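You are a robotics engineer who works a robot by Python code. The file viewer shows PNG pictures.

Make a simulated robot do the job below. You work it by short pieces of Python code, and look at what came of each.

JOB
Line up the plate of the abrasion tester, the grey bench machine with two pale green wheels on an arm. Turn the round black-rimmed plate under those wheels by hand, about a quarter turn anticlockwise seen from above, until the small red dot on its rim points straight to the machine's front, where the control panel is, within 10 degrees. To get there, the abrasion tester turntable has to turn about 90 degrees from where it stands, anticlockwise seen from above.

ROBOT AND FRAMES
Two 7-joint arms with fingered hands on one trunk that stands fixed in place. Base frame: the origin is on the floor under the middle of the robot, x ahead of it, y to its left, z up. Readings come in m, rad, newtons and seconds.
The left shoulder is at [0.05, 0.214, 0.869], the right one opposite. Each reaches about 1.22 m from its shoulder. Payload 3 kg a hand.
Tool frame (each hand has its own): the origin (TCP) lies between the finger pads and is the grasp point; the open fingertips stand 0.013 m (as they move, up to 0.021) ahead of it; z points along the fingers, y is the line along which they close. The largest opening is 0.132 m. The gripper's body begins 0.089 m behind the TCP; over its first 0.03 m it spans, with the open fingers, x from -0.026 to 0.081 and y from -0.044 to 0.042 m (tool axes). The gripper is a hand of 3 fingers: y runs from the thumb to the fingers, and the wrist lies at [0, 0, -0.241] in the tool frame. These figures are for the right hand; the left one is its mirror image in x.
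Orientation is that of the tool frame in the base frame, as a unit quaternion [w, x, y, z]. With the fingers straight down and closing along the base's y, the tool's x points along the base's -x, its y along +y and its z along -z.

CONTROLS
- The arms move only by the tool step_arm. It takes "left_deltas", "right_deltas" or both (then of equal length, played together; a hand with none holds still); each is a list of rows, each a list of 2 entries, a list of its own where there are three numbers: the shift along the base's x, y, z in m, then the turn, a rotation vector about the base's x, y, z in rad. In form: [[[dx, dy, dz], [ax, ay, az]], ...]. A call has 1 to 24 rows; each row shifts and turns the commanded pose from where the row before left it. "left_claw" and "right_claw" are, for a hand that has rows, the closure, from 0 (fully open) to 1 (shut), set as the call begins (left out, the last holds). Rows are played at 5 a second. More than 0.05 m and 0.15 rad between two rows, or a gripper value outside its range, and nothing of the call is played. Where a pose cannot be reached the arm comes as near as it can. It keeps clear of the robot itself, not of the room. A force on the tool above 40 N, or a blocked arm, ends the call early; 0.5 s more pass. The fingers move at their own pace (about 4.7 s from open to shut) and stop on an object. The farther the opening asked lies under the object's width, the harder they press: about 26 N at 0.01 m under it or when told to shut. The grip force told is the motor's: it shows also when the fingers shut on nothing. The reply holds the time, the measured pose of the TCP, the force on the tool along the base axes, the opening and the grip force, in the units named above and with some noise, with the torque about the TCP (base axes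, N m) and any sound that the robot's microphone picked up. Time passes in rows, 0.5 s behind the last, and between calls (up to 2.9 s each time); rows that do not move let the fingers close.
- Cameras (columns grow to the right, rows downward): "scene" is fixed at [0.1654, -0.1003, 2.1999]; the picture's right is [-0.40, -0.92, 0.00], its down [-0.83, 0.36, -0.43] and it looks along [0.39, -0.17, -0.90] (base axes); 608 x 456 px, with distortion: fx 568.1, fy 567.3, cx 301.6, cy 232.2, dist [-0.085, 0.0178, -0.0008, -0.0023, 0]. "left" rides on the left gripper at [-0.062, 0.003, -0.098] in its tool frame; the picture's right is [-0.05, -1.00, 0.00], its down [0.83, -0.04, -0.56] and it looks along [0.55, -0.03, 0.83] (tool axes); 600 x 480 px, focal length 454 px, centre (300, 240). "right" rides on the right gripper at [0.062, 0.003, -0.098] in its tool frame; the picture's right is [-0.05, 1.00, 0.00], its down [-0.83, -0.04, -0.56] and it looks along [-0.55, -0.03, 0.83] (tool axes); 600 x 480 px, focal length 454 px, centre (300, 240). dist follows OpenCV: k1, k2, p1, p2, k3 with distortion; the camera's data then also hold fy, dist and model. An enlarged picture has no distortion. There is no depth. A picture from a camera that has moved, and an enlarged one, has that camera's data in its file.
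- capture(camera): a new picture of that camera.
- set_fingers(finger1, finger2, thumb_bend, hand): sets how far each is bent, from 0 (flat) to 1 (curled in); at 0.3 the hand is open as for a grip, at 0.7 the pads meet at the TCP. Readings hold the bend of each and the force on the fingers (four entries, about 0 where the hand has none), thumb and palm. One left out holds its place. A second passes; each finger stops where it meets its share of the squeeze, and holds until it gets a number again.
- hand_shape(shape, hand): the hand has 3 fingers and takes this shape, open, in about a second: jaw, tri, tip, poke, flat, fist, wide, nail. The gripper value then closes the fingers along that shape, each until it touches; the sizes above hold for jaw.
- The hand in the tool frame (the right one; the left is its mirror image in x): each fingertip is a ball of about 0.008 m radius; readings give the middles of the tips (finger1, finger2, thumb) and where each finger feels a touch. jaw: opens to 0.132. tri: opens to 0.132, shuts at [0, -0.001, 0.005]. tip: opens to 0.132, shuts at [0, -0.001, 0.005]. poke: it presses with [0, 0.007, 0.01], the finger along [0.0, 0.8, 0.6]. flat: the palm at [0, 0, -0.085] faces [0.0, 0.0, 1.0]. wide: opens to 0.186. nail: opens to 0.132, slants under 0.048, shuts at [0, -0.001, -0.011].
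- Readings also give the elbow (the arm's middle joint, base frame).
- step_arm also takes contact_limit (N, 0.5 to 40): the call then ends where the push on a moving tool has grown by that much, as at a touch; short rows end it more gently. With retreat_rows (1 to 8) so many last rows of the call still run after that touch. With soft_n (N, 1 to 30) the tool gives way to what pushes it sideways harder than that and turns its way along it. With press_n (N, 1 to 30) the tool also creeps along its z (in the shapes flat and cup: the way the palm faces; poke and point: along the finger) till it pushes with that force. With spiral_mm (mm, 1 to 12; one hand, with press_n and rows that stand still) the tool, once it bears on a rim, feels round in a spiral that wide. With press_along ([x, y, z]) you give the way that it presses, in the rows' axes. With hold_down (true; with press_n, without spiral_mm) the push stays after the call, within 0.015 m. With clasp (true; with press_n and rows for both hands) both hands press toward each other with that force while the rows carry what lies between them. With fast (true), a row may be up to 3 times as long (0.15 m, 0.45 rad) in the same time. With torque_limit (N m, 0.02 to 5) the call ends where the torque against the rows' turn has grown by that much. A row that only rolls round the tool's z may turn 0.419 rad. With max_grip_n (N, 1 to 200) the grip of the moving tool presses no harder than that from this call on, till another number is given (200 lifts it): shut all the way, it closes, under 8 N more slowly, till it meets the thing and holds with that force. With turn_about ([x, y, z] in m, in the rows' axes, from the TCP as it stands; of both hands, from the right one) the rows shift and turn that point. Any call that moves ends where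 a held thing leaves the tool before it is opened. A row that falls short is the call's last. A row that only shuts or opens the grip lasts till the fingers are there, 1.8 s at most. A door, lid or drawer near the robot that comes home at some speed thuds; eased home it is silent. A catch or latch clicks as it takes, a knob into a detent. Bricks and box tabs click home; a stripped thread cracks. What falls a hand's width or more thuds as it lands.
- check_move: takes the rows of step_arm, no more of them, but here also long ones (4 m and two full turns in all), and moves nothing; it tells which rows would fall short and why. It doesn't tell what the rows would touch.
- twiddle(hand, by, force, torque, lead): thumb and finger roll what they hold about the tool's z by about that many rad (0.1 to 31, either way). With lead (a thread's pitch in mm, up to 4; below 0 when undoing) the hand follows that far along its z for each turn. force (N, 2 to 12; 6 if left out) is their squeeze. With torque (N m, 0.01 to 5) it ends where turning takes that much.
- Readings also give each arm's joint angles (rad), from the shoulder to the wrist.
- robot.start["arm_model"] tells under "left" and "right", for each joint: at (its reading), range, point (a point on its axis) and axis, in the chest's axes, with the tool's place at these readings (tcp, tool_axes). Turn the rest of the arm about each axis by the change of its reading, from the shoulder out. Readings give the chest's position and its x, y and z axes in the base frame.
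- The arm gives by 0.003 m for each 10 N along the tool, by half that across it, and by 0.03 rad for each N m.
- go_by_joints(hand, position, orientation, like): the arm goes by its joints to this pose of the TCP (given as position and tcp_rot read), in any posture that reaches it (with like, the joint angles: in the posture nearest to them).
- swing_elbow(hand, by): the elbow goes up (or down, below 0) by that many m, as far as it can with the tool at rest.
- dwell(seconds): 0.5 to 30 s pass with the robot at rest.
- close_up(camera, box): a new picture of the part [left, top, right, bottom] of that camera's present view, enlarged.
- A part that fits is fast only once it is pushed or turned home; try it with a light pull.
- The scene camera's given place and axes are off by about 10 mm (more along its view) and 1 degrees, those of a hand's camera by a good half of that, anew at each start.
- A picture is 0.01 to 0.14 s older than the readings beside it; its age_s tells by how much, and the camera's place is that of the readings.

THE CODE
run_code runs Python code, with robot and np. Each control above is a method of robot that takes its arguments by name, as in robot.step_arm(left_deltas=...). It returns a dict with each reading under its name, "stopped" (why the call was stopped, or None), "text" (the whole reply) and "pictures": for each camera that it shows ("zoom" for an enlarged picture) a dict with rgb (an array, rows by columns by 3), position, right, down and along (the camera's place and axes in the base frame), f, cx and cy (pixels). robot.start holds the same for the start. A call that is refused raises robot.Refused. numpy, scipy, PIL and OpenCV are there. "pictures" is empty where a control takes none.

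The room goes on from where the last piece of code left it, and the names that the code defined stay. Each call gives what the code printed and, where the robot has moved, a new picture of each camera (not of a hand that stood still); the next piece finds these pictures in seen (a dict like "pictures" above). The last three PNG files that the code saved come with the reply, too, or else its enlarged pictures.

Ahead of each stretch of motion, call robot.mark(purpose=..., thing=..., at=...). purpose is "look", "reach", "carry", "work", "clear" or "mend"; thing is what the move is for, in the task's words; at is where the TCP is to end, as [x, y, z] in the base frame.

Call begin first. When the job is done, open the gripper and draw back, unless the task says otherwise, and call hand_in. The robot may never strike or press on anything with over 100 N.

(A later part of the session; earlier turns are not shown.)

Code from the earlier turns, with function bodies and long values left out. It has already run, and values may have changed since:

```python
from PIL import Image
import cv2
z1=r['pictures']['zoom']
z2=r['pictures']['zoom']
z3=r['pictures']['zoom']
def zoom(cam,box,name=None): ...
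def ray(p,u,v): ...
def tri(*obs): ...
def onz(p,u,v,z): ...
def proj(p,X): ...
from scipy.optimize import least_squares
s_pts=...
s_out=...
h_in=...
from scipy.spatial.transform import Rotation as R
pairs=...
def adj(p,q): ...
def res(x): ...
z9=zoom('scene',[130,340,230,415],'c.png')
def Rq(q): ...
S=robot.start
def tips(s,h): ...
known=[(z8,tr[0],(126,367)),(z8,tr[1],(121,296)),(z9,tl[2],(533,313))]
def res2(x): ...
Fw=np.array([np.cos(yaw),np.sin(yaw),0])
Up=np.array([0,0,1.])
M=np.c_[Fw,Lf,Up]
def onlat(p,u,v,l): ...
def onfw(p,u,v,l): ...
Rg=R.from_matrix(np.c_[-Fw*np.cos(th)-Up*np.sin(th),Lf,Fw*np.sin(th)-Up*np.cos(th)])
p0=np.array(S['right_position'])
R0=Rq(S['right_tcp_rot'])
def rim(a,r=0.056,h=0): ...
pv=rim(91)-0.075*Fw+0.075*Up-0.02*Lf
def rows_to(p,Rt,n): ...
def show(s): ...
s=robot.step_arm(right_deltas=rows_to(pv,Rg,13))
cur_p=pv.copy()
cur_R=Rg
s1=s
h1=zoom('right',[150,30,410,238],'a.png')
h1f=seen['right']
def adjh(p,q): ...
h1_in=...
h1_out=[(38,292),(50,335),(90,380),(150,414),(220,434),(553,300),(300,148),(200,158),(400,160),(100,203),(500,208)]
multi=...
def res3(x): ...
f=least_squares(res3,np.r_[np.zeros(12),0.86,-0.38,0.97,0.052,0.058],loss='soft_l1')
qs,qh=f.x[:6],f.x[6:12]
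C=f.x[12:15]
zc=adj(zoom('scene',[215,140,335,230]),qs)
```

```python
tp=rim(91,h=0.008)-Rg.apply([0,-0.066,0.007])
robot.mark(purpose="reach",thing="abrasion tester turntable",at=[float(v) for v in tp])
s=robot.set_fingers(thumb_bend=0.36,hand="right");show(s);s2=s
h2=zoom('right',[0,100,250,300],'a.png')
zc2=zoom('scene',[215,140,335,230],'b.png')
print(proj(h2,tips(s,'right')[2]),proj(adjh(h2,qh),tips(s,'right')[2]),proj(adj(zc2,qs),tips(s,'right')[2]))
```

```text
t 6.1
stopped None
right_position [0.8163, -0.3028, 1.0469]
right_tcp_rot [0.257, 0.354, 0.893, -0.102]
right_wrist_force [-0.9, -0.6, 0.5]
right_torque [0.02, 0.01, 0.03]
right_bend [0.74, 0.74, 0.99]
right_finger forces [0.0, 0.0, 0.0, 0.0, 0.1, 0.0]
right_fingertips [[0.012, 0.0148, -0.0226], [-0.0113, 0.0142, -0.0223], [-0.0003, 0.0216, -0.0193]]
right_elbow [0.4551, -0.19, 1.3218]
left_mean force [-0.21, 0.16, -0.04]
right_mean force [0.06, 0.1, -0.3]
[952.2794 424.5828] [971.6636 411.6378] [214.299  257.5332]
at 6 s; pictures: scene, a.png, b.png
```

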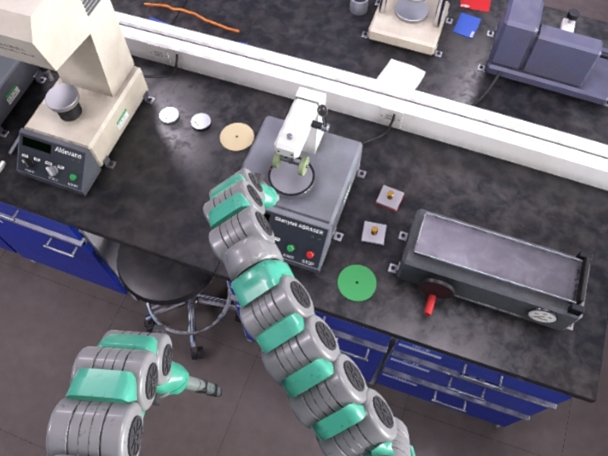

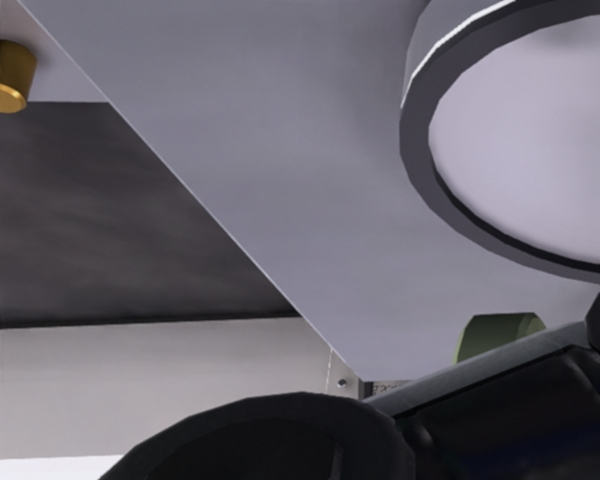

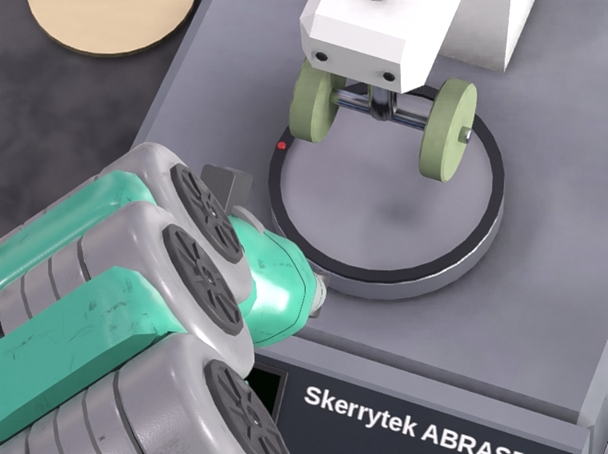

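```python
print(s2['text'][-600:])
s=robot.dwell(seconds=1.5);show(s)
Image.fromarray(robot.capture(camera='right')['pictures']['right']['rgb']).save('a.png')
```

```text
: [0.257, 0.354, 0.893, -0.102]
right_wrist_force: [-0.9, -0.6, 0.5]
right_mean force: [0.06, 0.1, -0.3]
right_torque: [0.02, 0.01, 0.03]
right_opening: 0.0
right_finger_force: 0.1
right_shape: fingers
right_bend: [0.74, 0.74, 0.99]
right_finger forces: [0.0, 0.0, 0.0, 0.0, 0.1, 0.0]
right_fingertips: [[0.012, 0.0148, -0.0226], [-0.0113, 0.0142, -0.0223], [-0.0003, 0.0216, -0.0193]]
right_joint angles: [0.513, 0.236, -0.367, 0.169, 0.122, 0.408, -0.712]
right_elbow: [0.4551, -0.19, 1.3218]
chest position: [-0.0003, 0.0001, 0.9534]
chest axes: [[1.0, 0.0, 0.0], [0.0, 1.0, 0.0], [0.0, 0.0, 1.0]]
t 7.6
stopped None
right_position [0.8163, -0.3028, 1.0468]
right_tcp_rot [0.257, 0.354, 0.893, -0.102]
right_wrist_force [0.0, -0.2, -0.4]
right_torque [0.01, -0.01, 0.01]
right_bend [0.74, 0.74, 1.0]
right_finger forces [0.0, 0.0, 0.0, 0.0, 0.0, 0.0]
right_fingertips [[0.0121, 0.0156, -0.0214], [-0.0118, 0.0145, -0.0211], [0.0006, 0.0236, -0.0183]]
right_elbow [0.4551, -0.19, 1.3218]
left_mean force [-0.05, 0.05, 0.05]
right_mean force [0.12, 0.05, -0.16]
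at 8 s; pictures: scene, a.png
```

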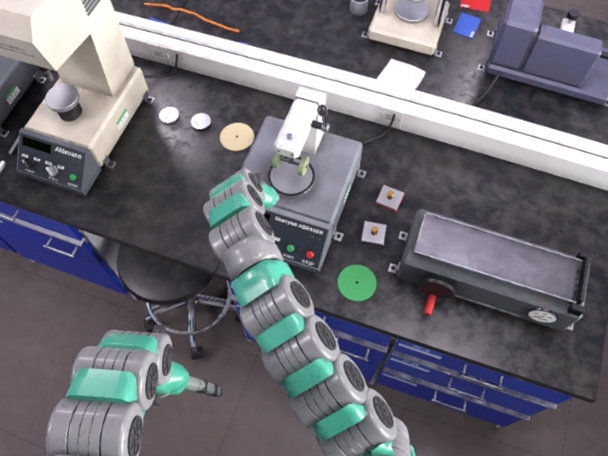

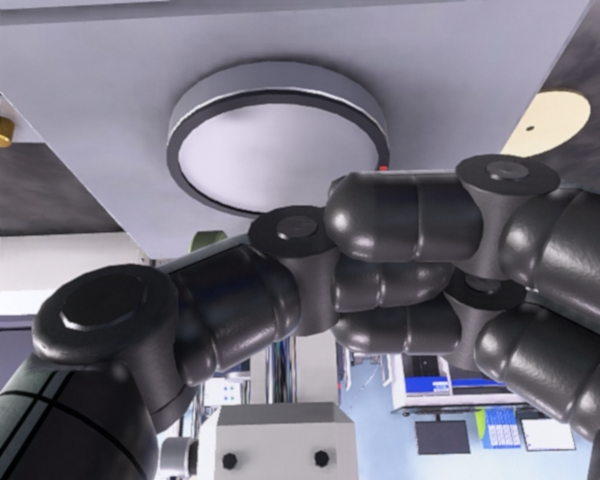

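```python
robot.mark(purpose="mend",thing="right hand's fingers",at=[float(v) for v in cur_p])
s=robot.hand_shape(shape="jaw",hand="right");show(s)
```

```text
t 8.5
stopped None
right_position [0.8163, -0.3029, 1.0468]
right_tcp_rot [0.257, 0.354, 0.893, -0.102]
right_wrist_force [-0.6, -0.4, 0.2]
right_torque [-0.06, 0.0, 0.0]
right_bend [0.3, 0.3, 0.3]
right_finger forces [0.0, 0.1, 0.1, 0.0, 0.0, 0.0]
right_fingertips [[0.0119, 0.0742, 0.0062], [-0.0121, 0.0739, 0.006], [0.0, -0.0727, 0.0061]]
right_elbow [0.4551, -0.19, 1.3218]
at 8 s; pictures: scene, right
```

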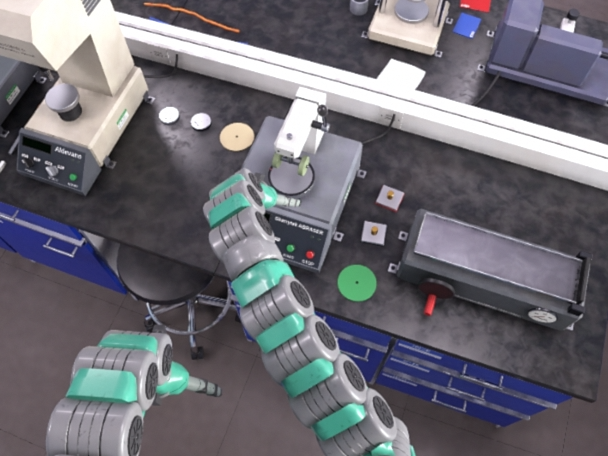

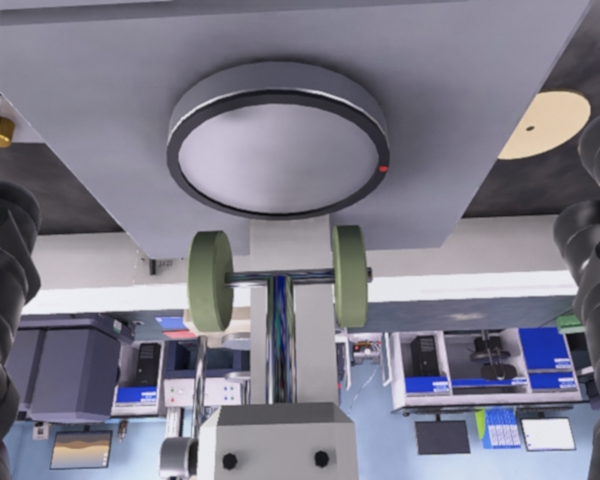

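```python
s3=robot.capture(camera='right');show(s3)
h3f=s3['pictures']['right']
h3=zoom('right',[0,60,300,300],'a.png')
h4=zoom('right',[300,0,600,240],'c.png')
zc3=zoom('scene',[235,150,335,225],'b.png')
T=tips(s,'right')
print(proj(h3,T[2]),proj(adjh(h3,qh),T[2]),proj(adj(zc3,qs),T[2]))
print([(proj(h4,t),proj(adjh(h4,qh),t)) for t in T[:2]])
```

```text
t None
stopped None
right_position None
right_tcp_rot None
right_wrist_force None
right_torque None
right_bend None
right_finger forces None
right_fingertips None
right_elbow None
taken 
[ 59.19   345.3672] [ -7.6619 323.2297] [382.2322 319.5804]
[(array([590.9518, 330.662 ]), array([652.7864, 297.4469])), (array([536.159 , 492.0791]), array([584.1155, 479.5805]))]
at 8 s; pictures: a.png, c.png, b.png
```

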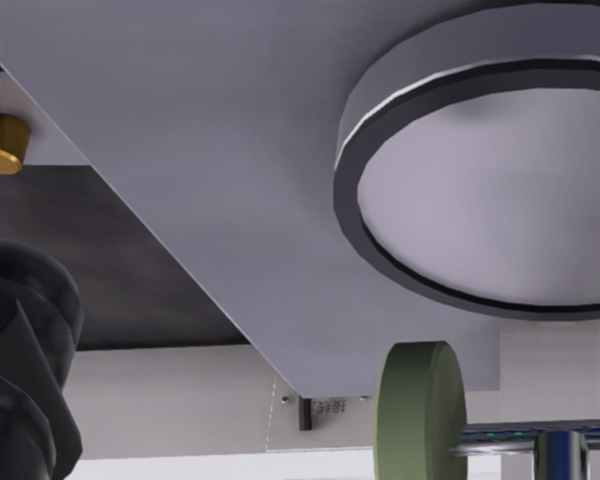

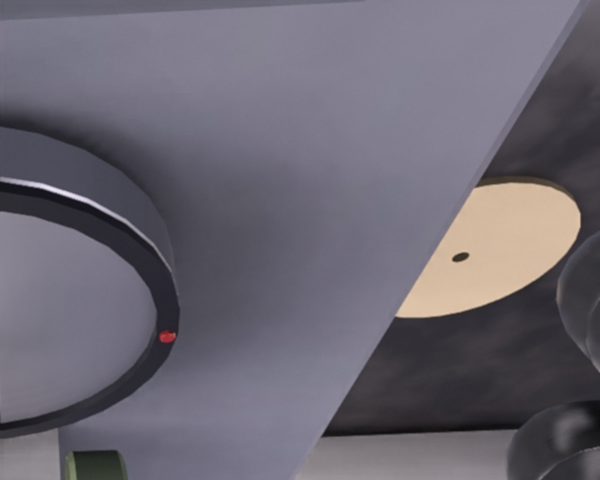

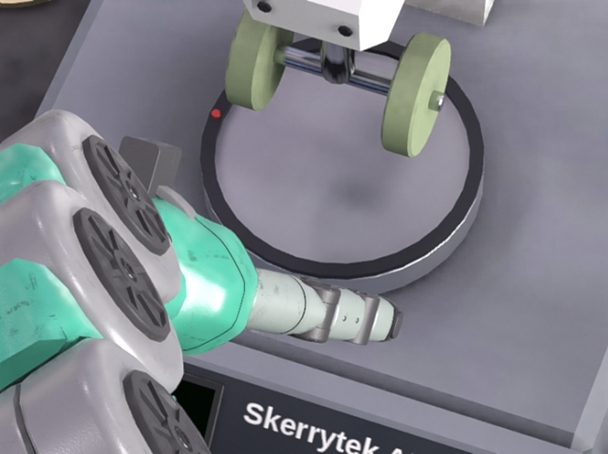

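```python
Tn=np.array(s['right_position'])+Rq(s['right_tcp_rot']).apply(np.array([[0.012,0.074,0.0055],[-0.012,0.074,0.0055],[0,-0.074,0.005]]))
def res4(x):
    out=list(res3(x))[:-6]
    qs,qh=x[:6],x[6:12]
    out+=list((proj(adj(zc3,qs),Tn[2])-(380,320))/5)
    out+=list((proj(adjh(h3,qh),Tn[2])-(10,312))/12)
    out+=list((proj(adjh(h4,qh),Tn[0])-(635,300))/15)
    out+=list((proj(adjh(h4,qh),Tn[1])-(578,466))/12)
    return np.array(out)
f=least_squares(res4,f.x,loss='soft_l1');print(f.x,f.fun[-14:])
qs,qh=f.x[:6],f.x[6:12];C=f.x[12:15]
H=adjh(h3f,qh)
for n,a,b in [('front groove',(0,25),(450,1)),('right edge',(0,92),(140,250)),('left edge',(590,5),(442,246))]:
    A=onz(H,*a,C[2]-0.021);B=onz(H,*b,C[2]-0.021);e=B-A;print(n,M.T@(A-C),M.T@(B-C),np.degrees(np.arctan2(e[1],e[0])))
d=onz(adjh(h4,qh),167,337,C[2]+0.0005)-C;print('dot',np.linalg.norm(d[:2]),np.degrees(np.arctan2(d[1],d[0])))
tt=np.array([0,-0.075,0.004])
Rw=R.from_rotvec(Fw*np.radians(4))*Rg
def tcp_for(a,h,r=0.0555): return rim(a,r,h+0.008)-Rw.apply(tt)
for a in(91,136,181):
    p=tcp_for(a,0)
    print(a,[M.T@(p+Rw.apply(t)-C) for t in([0.012,0.074,0.005],[0.081,0,-0.089],[-0.06,0,-0.12],tt)])
rows=[[list(tcp_for(91,0.012)-cur_p),list((Rw*cur_R.inv()).as_rotvec())],[[0,0,-0.012],[0,0,0]]]
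for a in range(91,190,15): rows.append([list(rim(a+15)-rim(a)),[0,0,0]])
print(robot.check_move(right_deltas=rows)['text'])
```

```text
[ 0.0099 -0.0195 -0.012   0.0015 -0.0142  0.0065 -0.0004  0.0036  0.0087
  0.0023  0.003  -0.01    0.8903 -0.3904  0.9587  0.0527  0.0595] [ 0.6975  0.8779  1.0619  0.63   -3.2008 -0.1105  0.9834 -0.3286 -0.5838
  0.3789  0.6019 -0.2     0.0719  0.6804]
front groove [-0.0821 -0.1074 -0.021 ] [-0.0835  0.0734 -0.021 ] 47.161342466964314
right edge [-0.0453 -0.1313 -0.021 ] [ 0.1472 -0.1327 -0.021 ] -43.728546370591566
left edge [-0.0788  0.1301 -0.021 ] [ 0.1605  0.1305 -0.021 ] -43.215786098403704
dot 0.056305548669506156 45.90848288928011
91 [array([-0.0484,  0.1889,  0.0112]), array([-0.1567,  0.112 ,  0.0491]), array([-0.0536,  0.105 ,  0.1499]), array([-0.0388,  0.0397,  0.008 ])]
136 [array([-0.0651,  0.1498,  0.0112]), array([-0.1735,  0.073 ,  0.0491]), array([-0.0703,  0.0659,  0.1499]), array([-0.0555,  0.0007,  0.008 ])]
181 [array([-0.0494,  0.1104,  0.0112]), array([-0.1577,  0.0335,  0.0491]), array([-0.0545,  0.0265,  0.1499]), array([-0.0397, -0.0388,  0.008 ])]
every row is in reach
right fingertips at the last pose, as now bent (base frame): [[0.933, -0.292, 0.969], [0.947, -0.306, 0.982], [0.839, -0.406, 0.965]]
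at 8 s; pictures: scene
```

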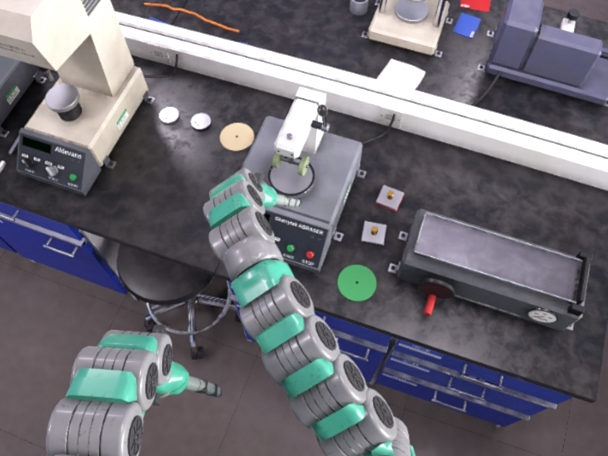

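```python
robot.mark(purpose="reach",thing="abrasion tester turntable",at=[float(v) for v in tcp_for(91,0)])
p=tcp_for(91,0.012)
s=robot.step_arm(right_deltas=rows_to(p,Rw,8));cur_p=p.copy();cur_R=Rw
show(s);s4=s
T=tips(s,'right');print(M.T@(T[2]-C))
h5=zoom('right',[0,110,250,310],'a.png')
zc4=zoom('scene',[235,140,335,215],'b.png')
for pp,nm in((adjh(h5,qh),'a.png'),(adj(zc4,qs),'b.png')):
    im=pp['rgb'].copy()
    for a in range(0,360,10):
        for r_ in (0.0527,0.0595):
            u,v=proj(pp,rim(a,r_));cv2.circle(im,(int(round(u)),int(round(v))),1,(255,255,0),-1)
    for X,c in((T[2],(0,255,255)),(np.r_[T[2][:2],C[2]],(255,0,255))):
        u,v=proj(pp,X);cv2.circle(im,(int(u),int(v)),3,c,-1)
    Image.fromarray(im).save(nm)
```

```text
t 10.6
stopped None
right_position [0.9389, -0.2786, 0.9865]
right_tcp_rot [0.267, 0.364, 0.89, -0.071]
right_wrist_force [0.2, -0.1, -0.6]
right_torque [-0.02, -0.03, -0.04]
right_bend [0.3, 0.3, 0.3]
right_finger forces [0.1, 0.0, 0.0, 0.0, 0.1, 0.0]
right_fingertips [[0.0121, 0.0739, 0.004], [-0.0119, 0.074, 0.0048], [-0.0001, -0.0755, 0.0038]]
right_elbow [0.5728, -0.2115, 1.1764]
right joints allow a turn about the tool's z of [3.84, -2.269]
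[-0.0393  0.0396  0.0195]
at 11 s; pictures: scene, right, a.png, b.png
```

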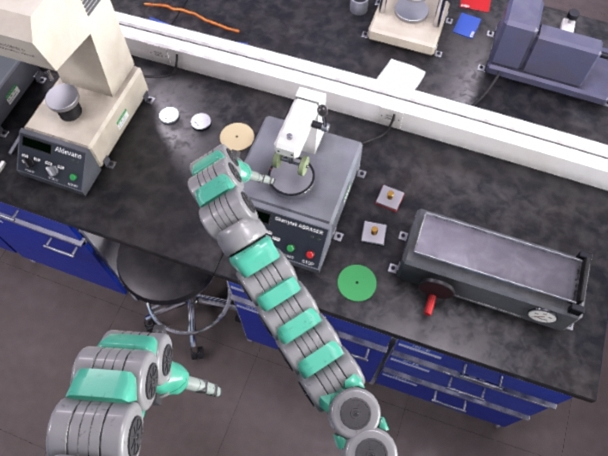

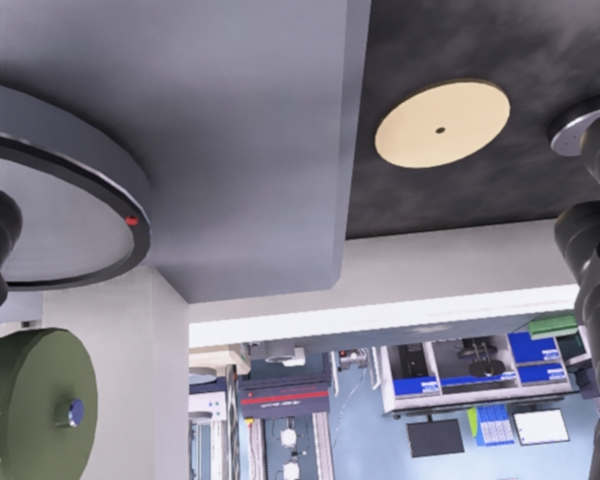

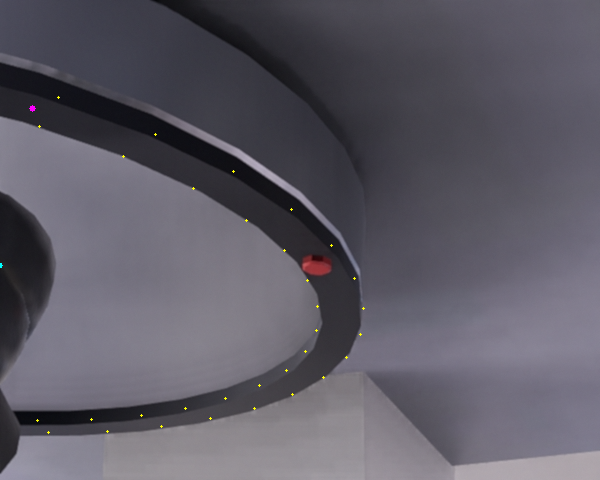

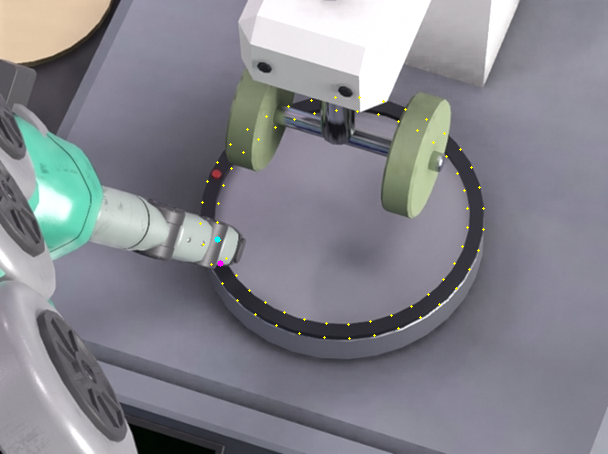

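```python
s=robot.step_arm(right_deltas=[[[0,0,-d],[0,0,0]] for d in (0.004,0.004,0.002,0.0015,0.0015,0.001,0.001,0.001)],contact_limit=3)
show(s);T=tips(s,'right');print(M.T@(T[2]-C))
_=zoom('right',[0,110,250,310],'a.png')
```

```text
t 12.5
stopped stopped in row 7 (right hand): the force on the tool changed by as much as was asked; the commanded pose now lies on the row's line, as far along as the tool got
right_position [0.938, -0.2792, 0.9749]
right_tcp_rot [0.267, 0.365, 0.889, -0.072]
right_wrist_force [-0.8, -1.4, 1.8]
right_torque [-0.07, 0.06, -0.06]
right_bend [0.3, 0.3, 0.3]
right_finger forces [0.0, 0.1, 0.1, 0.0, 0.8, 0.0]
right_fingertips [[0.0121, 0.0739, 0.004], [-0.0119, 0.074, 0.0048], [-0.0001, -0.0755, 0.0038]]
right_elbow [0.5731, -0.2129, 1.1735]
right_touch [None, None, [0.0055, -0.0825, 0.0111]]
right joints allow a turn about the tool's z of [3.84, -2.269]
stopped in row 7 (right hand) the force on the tool changed by as much as was asked; the commanded pose now lies on the row's line, as far along as the tool got
[-0.0398  0.0385  0.008 ]
at 12 s; pictures: scene, right, a.png
```

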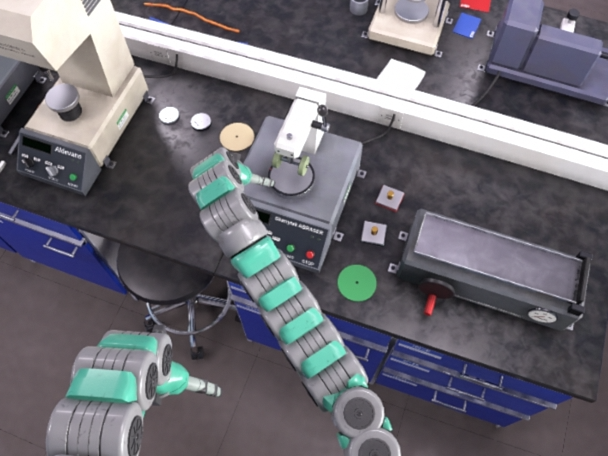

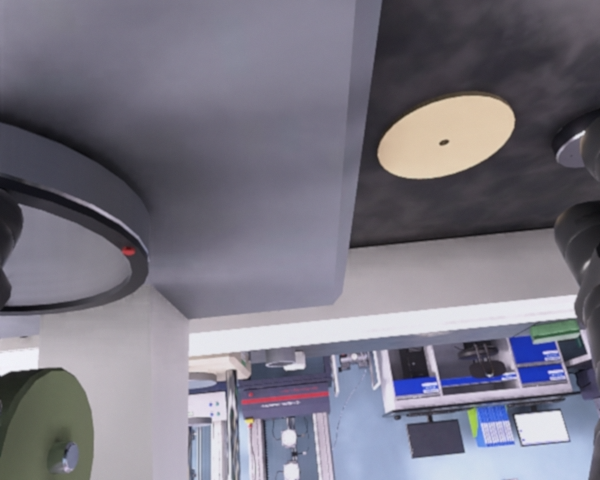

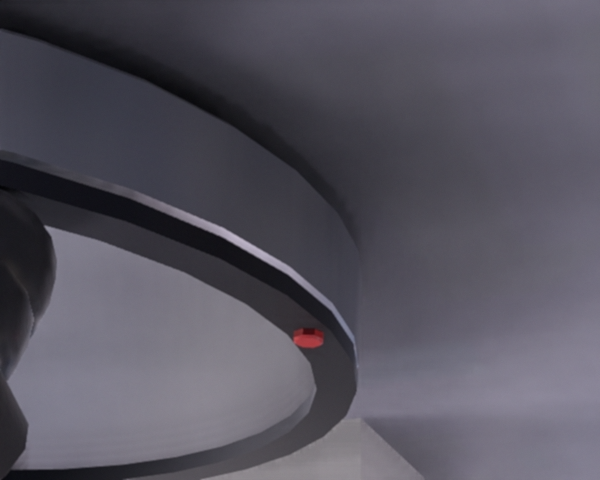

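```python
def thumb_polar(s):
    d=tips(s,'right')[2]-C;return float(np.degrees(np.arctan2(d[1],d[0]))%360),float(np.linalg.norm(d[:2])),float(d[2])
def arc_rows(a0,a1,n):
    A=np.linspace(a0,a1,n+1)
    return [[[float(v) for v in rim(b,0.0555)-rim(a,0.0555)],[0,0,0]] for a,b in zip(A[:-1],A[1:])]
def dot(p):
    im=p['rgb'].astype(int);m=((im[...,0]-im[...,1]>60)&(im[...,0]-im[...,2]>50)).astype(np.uint8)
    n,l,st,ce=cv2.connectedComponentsWithStats(m);out=[]
    for i in range(1,n):
        d=onz(p,*ce[i],C[2]+0.0007)-C;r=np.linalg.norm(d[:2])
        if 0.045<r<0.068: out.append((round(float(np.degrees(np.arctan2(d[1],d[0]))%360),1),round(float(r),4),int(st[i,4])))
    return out
robot.mark(purpose="work",thing="abrasion tester turntable",at=[float(v) for v in tcp_for(183,0)])
a0=thumb_polar(s)[0];print(a0)
zero=[[0,0,0],[0,0,0]]
s=robot.step_arm(right_deltas=[zero]+arc_rows(a0,a0+30,6),press_n=5,press_along=[0,0,-1])
show(s);print(thumb_polar(s))
print(dot(adj(zoom('scene',[235,140,335,215],'b.png'),qs)),dot(adjh(zoom('right',[0,110,250,310],'a.png'),qh)))
```

```text
92.64000109292523
t 14.3
stopped None
right_position [0.9103, -0.2884, 0.9738]
right_tcp_rot [0.265, 0.363, 0.89, -0.078]
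right_wrist_force [-0.1, 1.6, 4.4]
right_torque [-0.27, 0.25, -0.1]
right_bend [0.3, 0.3, 0.3]
right_finger forces [0.0, 0.1, 0.0, 0.0, 4.6, 0.0]
right_fingertips [[0.0121, 0.0739, 0.004], [-0.0119, 0.074, 0.0048], [-0.0001, -0.0755, 0.0038]]
right_elbow [0.5426, -0.2269, 1.2073]
right_touch [None, None, [0.0039, -0.0826, 0.0107]]
right joints allow a turn about the tool's z of [3.665, -2.269]
(123.35780481228214, 0.05505548281821962, 0.007873818302932323)
[(70.0, 0.0566, 70)] [(69.5, 0.0555, 459)]
at 14 s; pictures: scene, right, b.png, a.png
```

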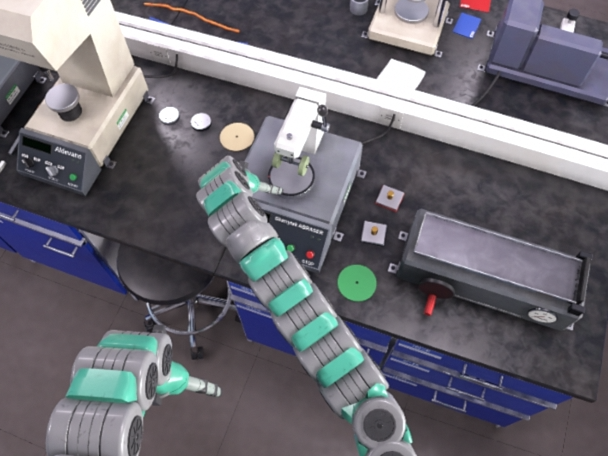

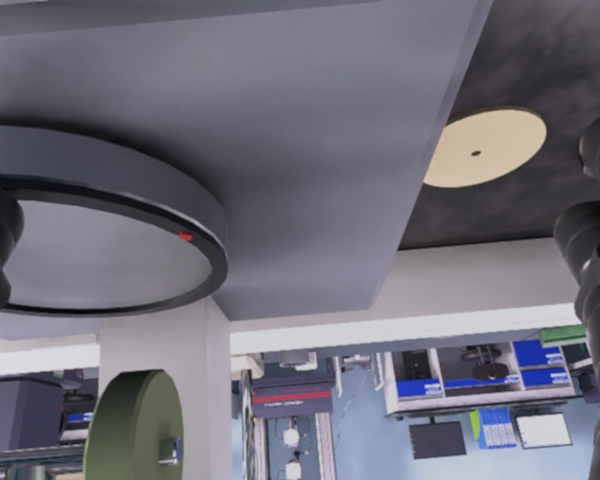

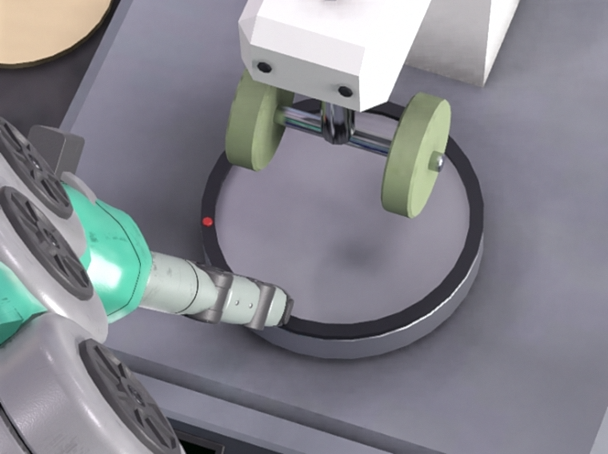

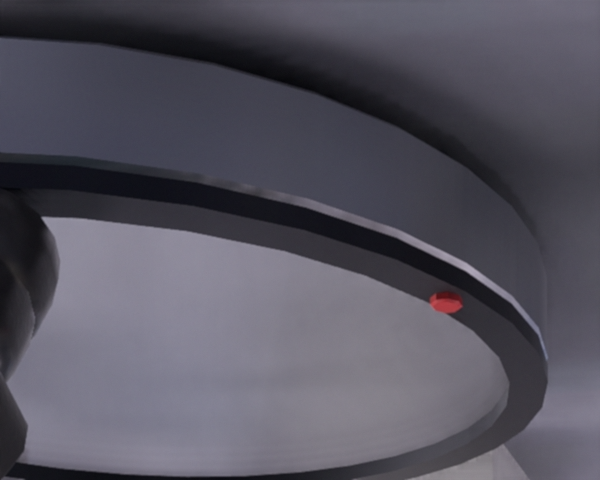

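```python
s5=s
zc5=zoom('scene',[200,135,290,203],'a.png')
zl=zoom('scene',[135,360,205,412],'b.png')
zc5b=zoom('scene',[235,140,335,215])
def toolray(p,u,v,st,h='right'):
    o,d=ray(adj(p,qs),u,v);Ri=Rq(st[h+'_tcp_rot']).inv()
    o=Ri.apply(o-np.array(st[h+'_position']));d=Ri.apply(d)
    if h=='left':o=o*[-1,1,1];d=d*[-1,1,1]
    return o,d
def tri2(rs):
    A=sum(np.eye(3)-np.outer(d,d) for o,d in rs);b=sum((np.eye(3)-np.outer(d,d))@o for o,d in rs);return np.linalg.solve(A,b)
for a,b in(((124,136),(31,124)),((158,143),(66,133)),((181,149),(84,139))):
    print(tri2([toolray(zc3,*a,s2),toolray(zc5b,*b,s5)]))
    o,d=toolray(zc5b,*b,s5)
    print('  ',[o+d*(z-o[2])/d[2] for z in(-0.09,-0.12,-0.15)])
for uv in((136,388),(164,393),(192,391)):
    o,d=toolray(z9,*uv,S,'left');print('left',[o+d*(z-o[2])/d[2] for z in(-0.09,-0.12,-0.15)])
```

```text
[-0.0434  0.0097 -0.121 ]
   [array([-0.0417,  0.0176, -0.09  ]), array([-0.043 ,  0.0099, -0.12  ]), array([-0.0444,  0.0021, -0.15  ])]
[-0.0485 -0.0247 -0.2046]
   [array([-0.0427,  0.0034, -0.09  ]), array([-0.0441, -0.0041, -0.12  ]), array([-0.0454, -0.0115, -0.15  ])]
[-0.045 -0.013 -0.128]
   [array([-0.0428, -0.0041, -0.09  ]), array([-0.0441, -0.0114, -0.12  ]), array([-0.0455, -0.0186, -0.15  ])]
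left [array([-0.0367,  0.0093, -0.09  ]), array([-0.0414,  0.0013, -0.12  ]), array([-0.0462, -0.0067, -0.15  ])]
left [array([-0.0379,  0.0017, -0.09  ]), array([-0.0426, -0.006 , -0.12  ]), array([-0.0473, -0.0138, -0.15  ])]
left [array([-0.0374, -0.0057, -0.09  ]), array([-0.0421, -0.0132, -0.12  ]), array([-0.0468, -0.0207, -0.15  ])]
at 14 s; pictures: a.png, b.png
```

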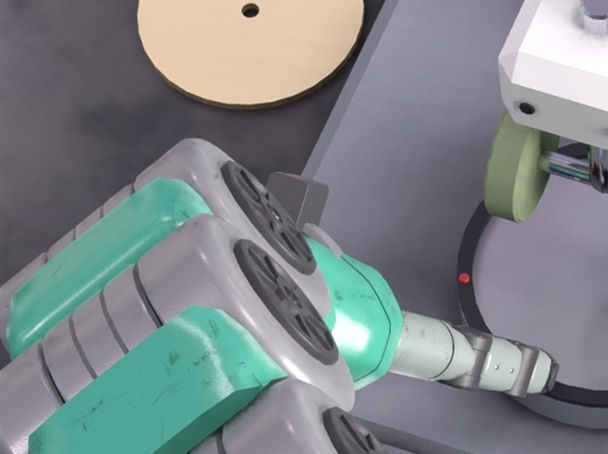

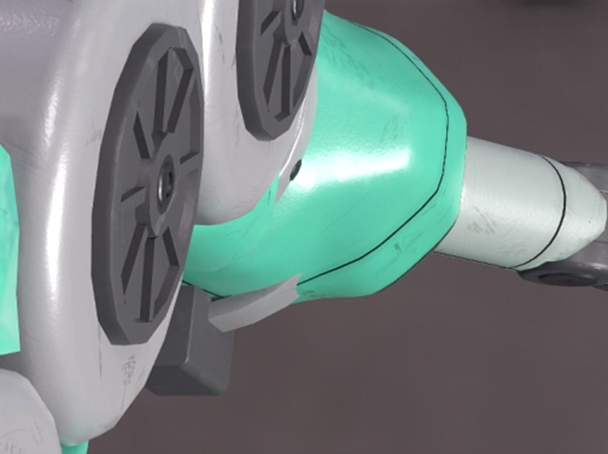

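```python
a1=a0+30
robot.mark(purpose="work",thing="abrasion tester turntable",at=[float(v) for v in tcp_for(a1+68,0)])
s=robot.step_arm(right_deltas=arc_rows(a1,a1+68,13),press_n=6,press_along=[0,0,-1])
show(s);print(thumb_polar(s))
print(dot(adj(zoom('scene',[235,140,335,215],'b.png'),qs)),dot(adjh(zoom('right',[0,70,400,390],'a.png'),qh)))
```

```text
t 17.4
stopped None
right_position [0.8871, -0.3455, 0.9719]
right_tcp_rot [0.265, 0.366, 0.888, -0.078]
right_wrist_force [-1.8, 0.7, 5.7]
right_torque [-0.34, 0.31, -0.07]
right_bend [0.3, 0.3, 0.29]
right_finger forces [0.1, 0.1, 0.0, 0.0, 6.2, 0.0]
right_fingertips [[0.0121, 0.0739, 0.004], [-0.0119, 0.074, 0.0048], [0.0003, -0.0778, 0.0044]]
right_elbow [0.518, -0.2531, 1.2426]
right_touch [None, None, [0.0013, -0.0755, 0.0099]]
right joints allow a turn about the tool's z of [3.665, -2.269]
(192.58573451247025, 0.05678594728227302, 0.004977955637602838)
[(131.5, 0.0562, 21)] [(131.7, 0.0552, 550)]
at 17 s; pictures: scene, right, b.png, a.png
```

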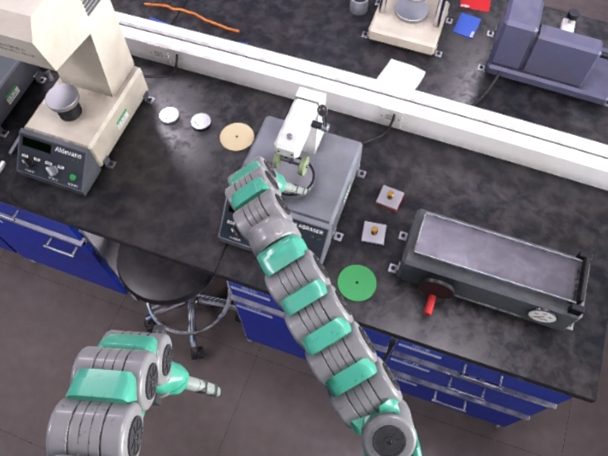

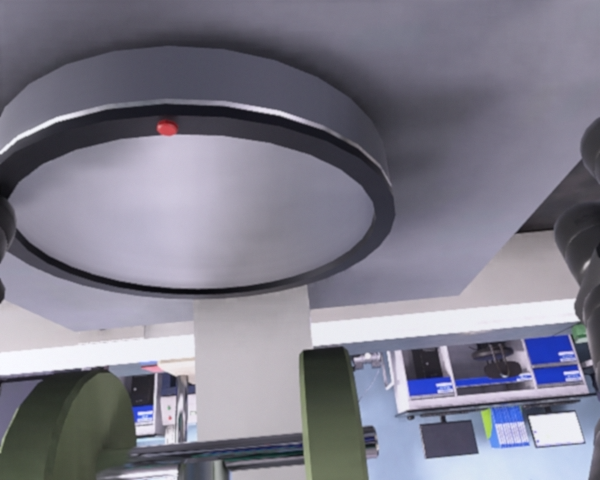

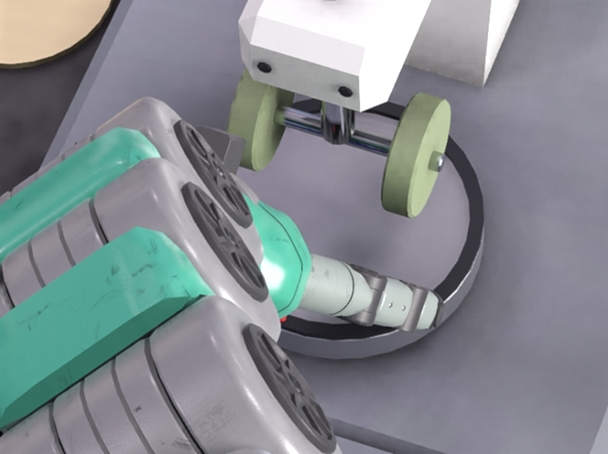

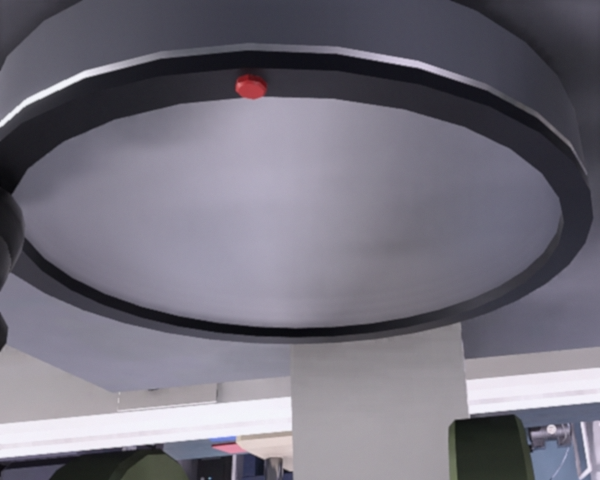

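```python
a2=a1+68
robot.mark(purpose="work",thing="abrasion tester turntable",at=[float(v) for v in tcp_for(a2+5.5,0)])
s=robot.step_arm(right_deltas=arc_rows(a2,a2+5.5,2),press_n=6,press_along=[0,0,-1])
show(s);print(thumb_polar(s))
print(dot(adj(zoom('scene',[235,140,335,215],'b.png'),qs)),dot(adjh(zoom('right',[0,70,400,390],'a.png'),qh)))
```

```text
t 18.1
stopped None
right_position [0.8877, -0.3501, 0.9714]
right_tcp_rot [0.265, 0.365, 0.889, -0.079]
right_wrist_force [-3.1, -0.1, 6.2]
right_torque [-0.34, 0.32, -0.13]
right_bend [0.3, 0.3, 0.3]
right_finger forces [0.0, 0.0, 0.0, 0.1, 7.1, 0.1]
right_fingertips [[0.0121, 0.0739, 0.004], [-0.0119, 0.074, 0.0048], [-0.0002, -0.0761, 0.0042]]
right_elbow [0.5204, -0.2582, 1.2406]
right_touch [None, None, [0.0028, -0.0742, 0.01]]
right joints allow a turn about the tool's z of [3.665, -2.269]
(196.80358177327722, 0.055709952678258075, 0.005199190198746706)
[(136.0, 0.055, 15)] [(136.5, 0.0555, 622)]
at 18 s; pictures: scene, right, b.png, a.png
```

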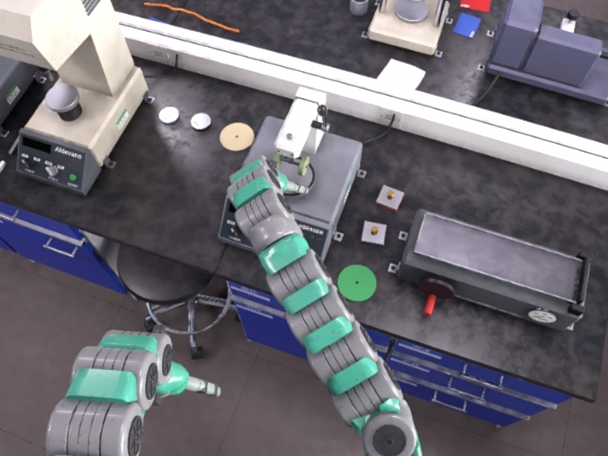

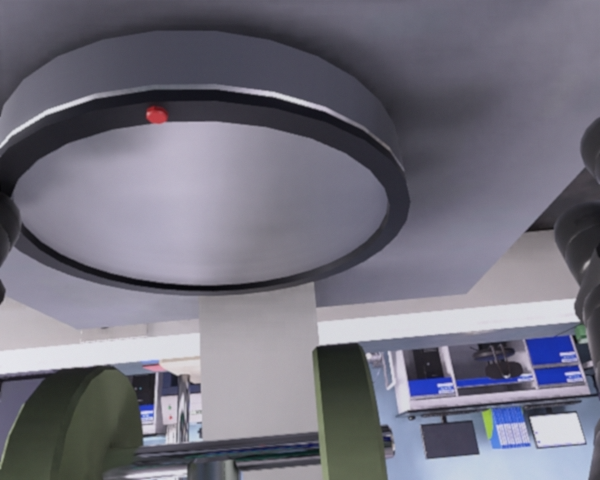

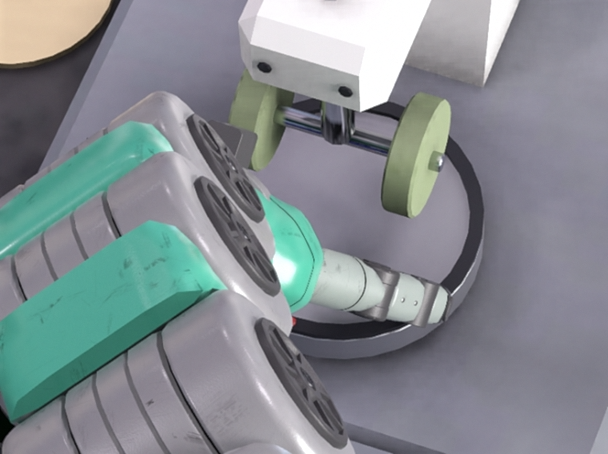

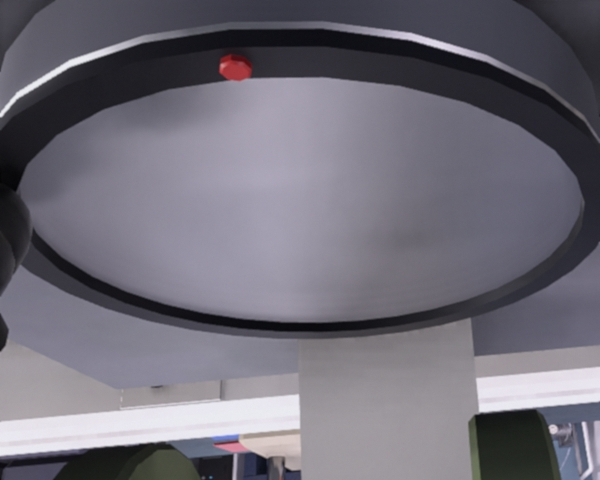

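```python
steps=[(0,0.004),(0,0.005),(0.008,0.010),(0.02,0.016),(0.03,0.02),(0.036,0.022),(0.038,0.022),(0.036,0.02),(0.028,0.015),(0.014,0.008)]
D=[-Fw*b+Up*u for b,u in steps]
robot.mark(purpose="clear",thing="abrasion tester turntable",at=[float(v) for v in np.array(s['right_position'])+sum(D)])
s=robot.step_arm(right_deltas=[[[float(v) for v in d],[0,0,0]] for d in D])
show(s)
print(dot(adj(zoom('scene',[200,80,380,280],'b.png'),qs)),dot(adj(zoom('scene',[250,130,340,205],'c.png'),qs)),dot(adjh(zoom('right',[100,40,450,320],'a.png'),qh)))
```

```text
t 20.6
stopped None
right_position [0.7351, -0.2069, 1.1114]
right_tcp_rot [0.268, 0.365, 0.889, -0.071]
right_wrist_force [-0.1, -0.2, -0.3]
right_torque [0.02, 0.0, 0.01]
right_bend [0.3, 0.3, 0.28]
right_finger forces [0.0, 0.0, 0.1, 0.0, 0.0, 0.1]
right_fingertips [[0.0121, 0.0739, 0.004], [-0.0119, 0.074, 0.0048], [-0.0001, -0.0747, 0.0042]]
right_elbow [0.3612, -0.1042, 1.3849]
right joints allow a turn about the tool's z of [3.665, -2.443]
[(134.4, 0.0551, 8)] [(135.0, 0.0555, 81)] [(135.0, 0.0571, 50)]
at 21 s; pictures: scene, right, b.png, c.png, a.png
```

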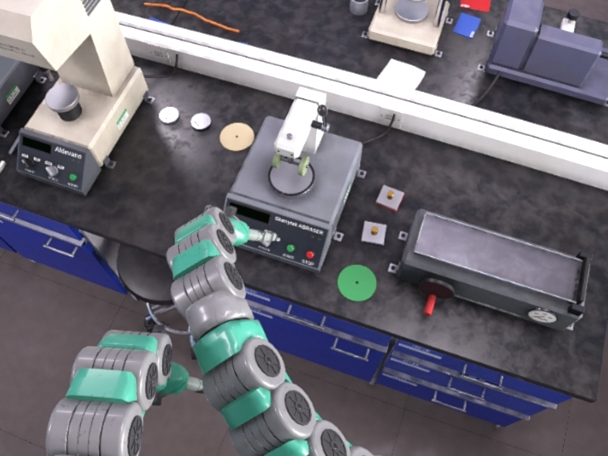

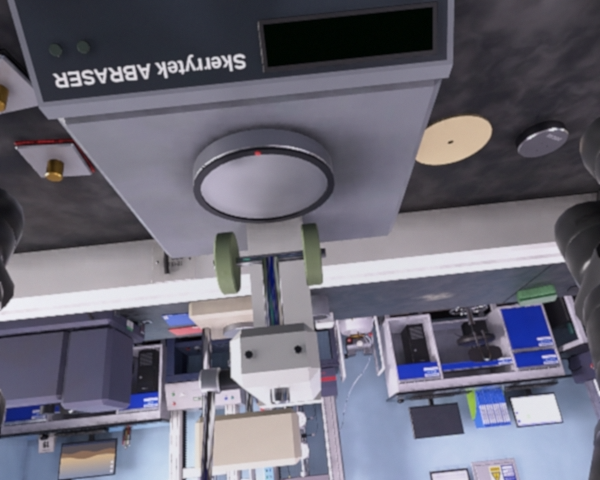

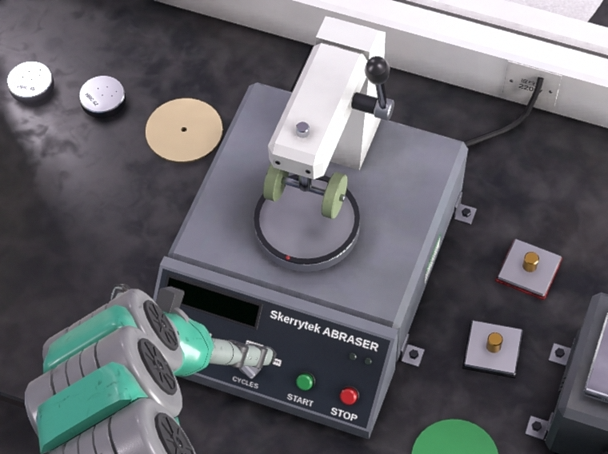

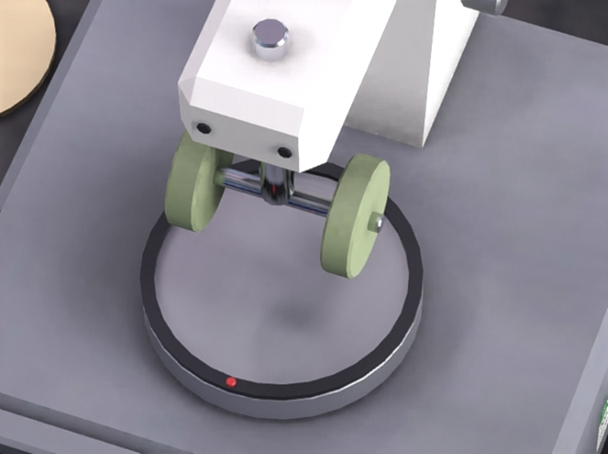

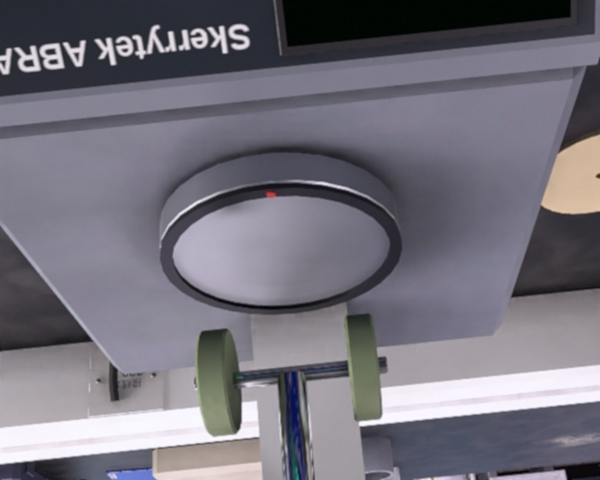

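Request:
hand_in()

```text
Handed in.
```

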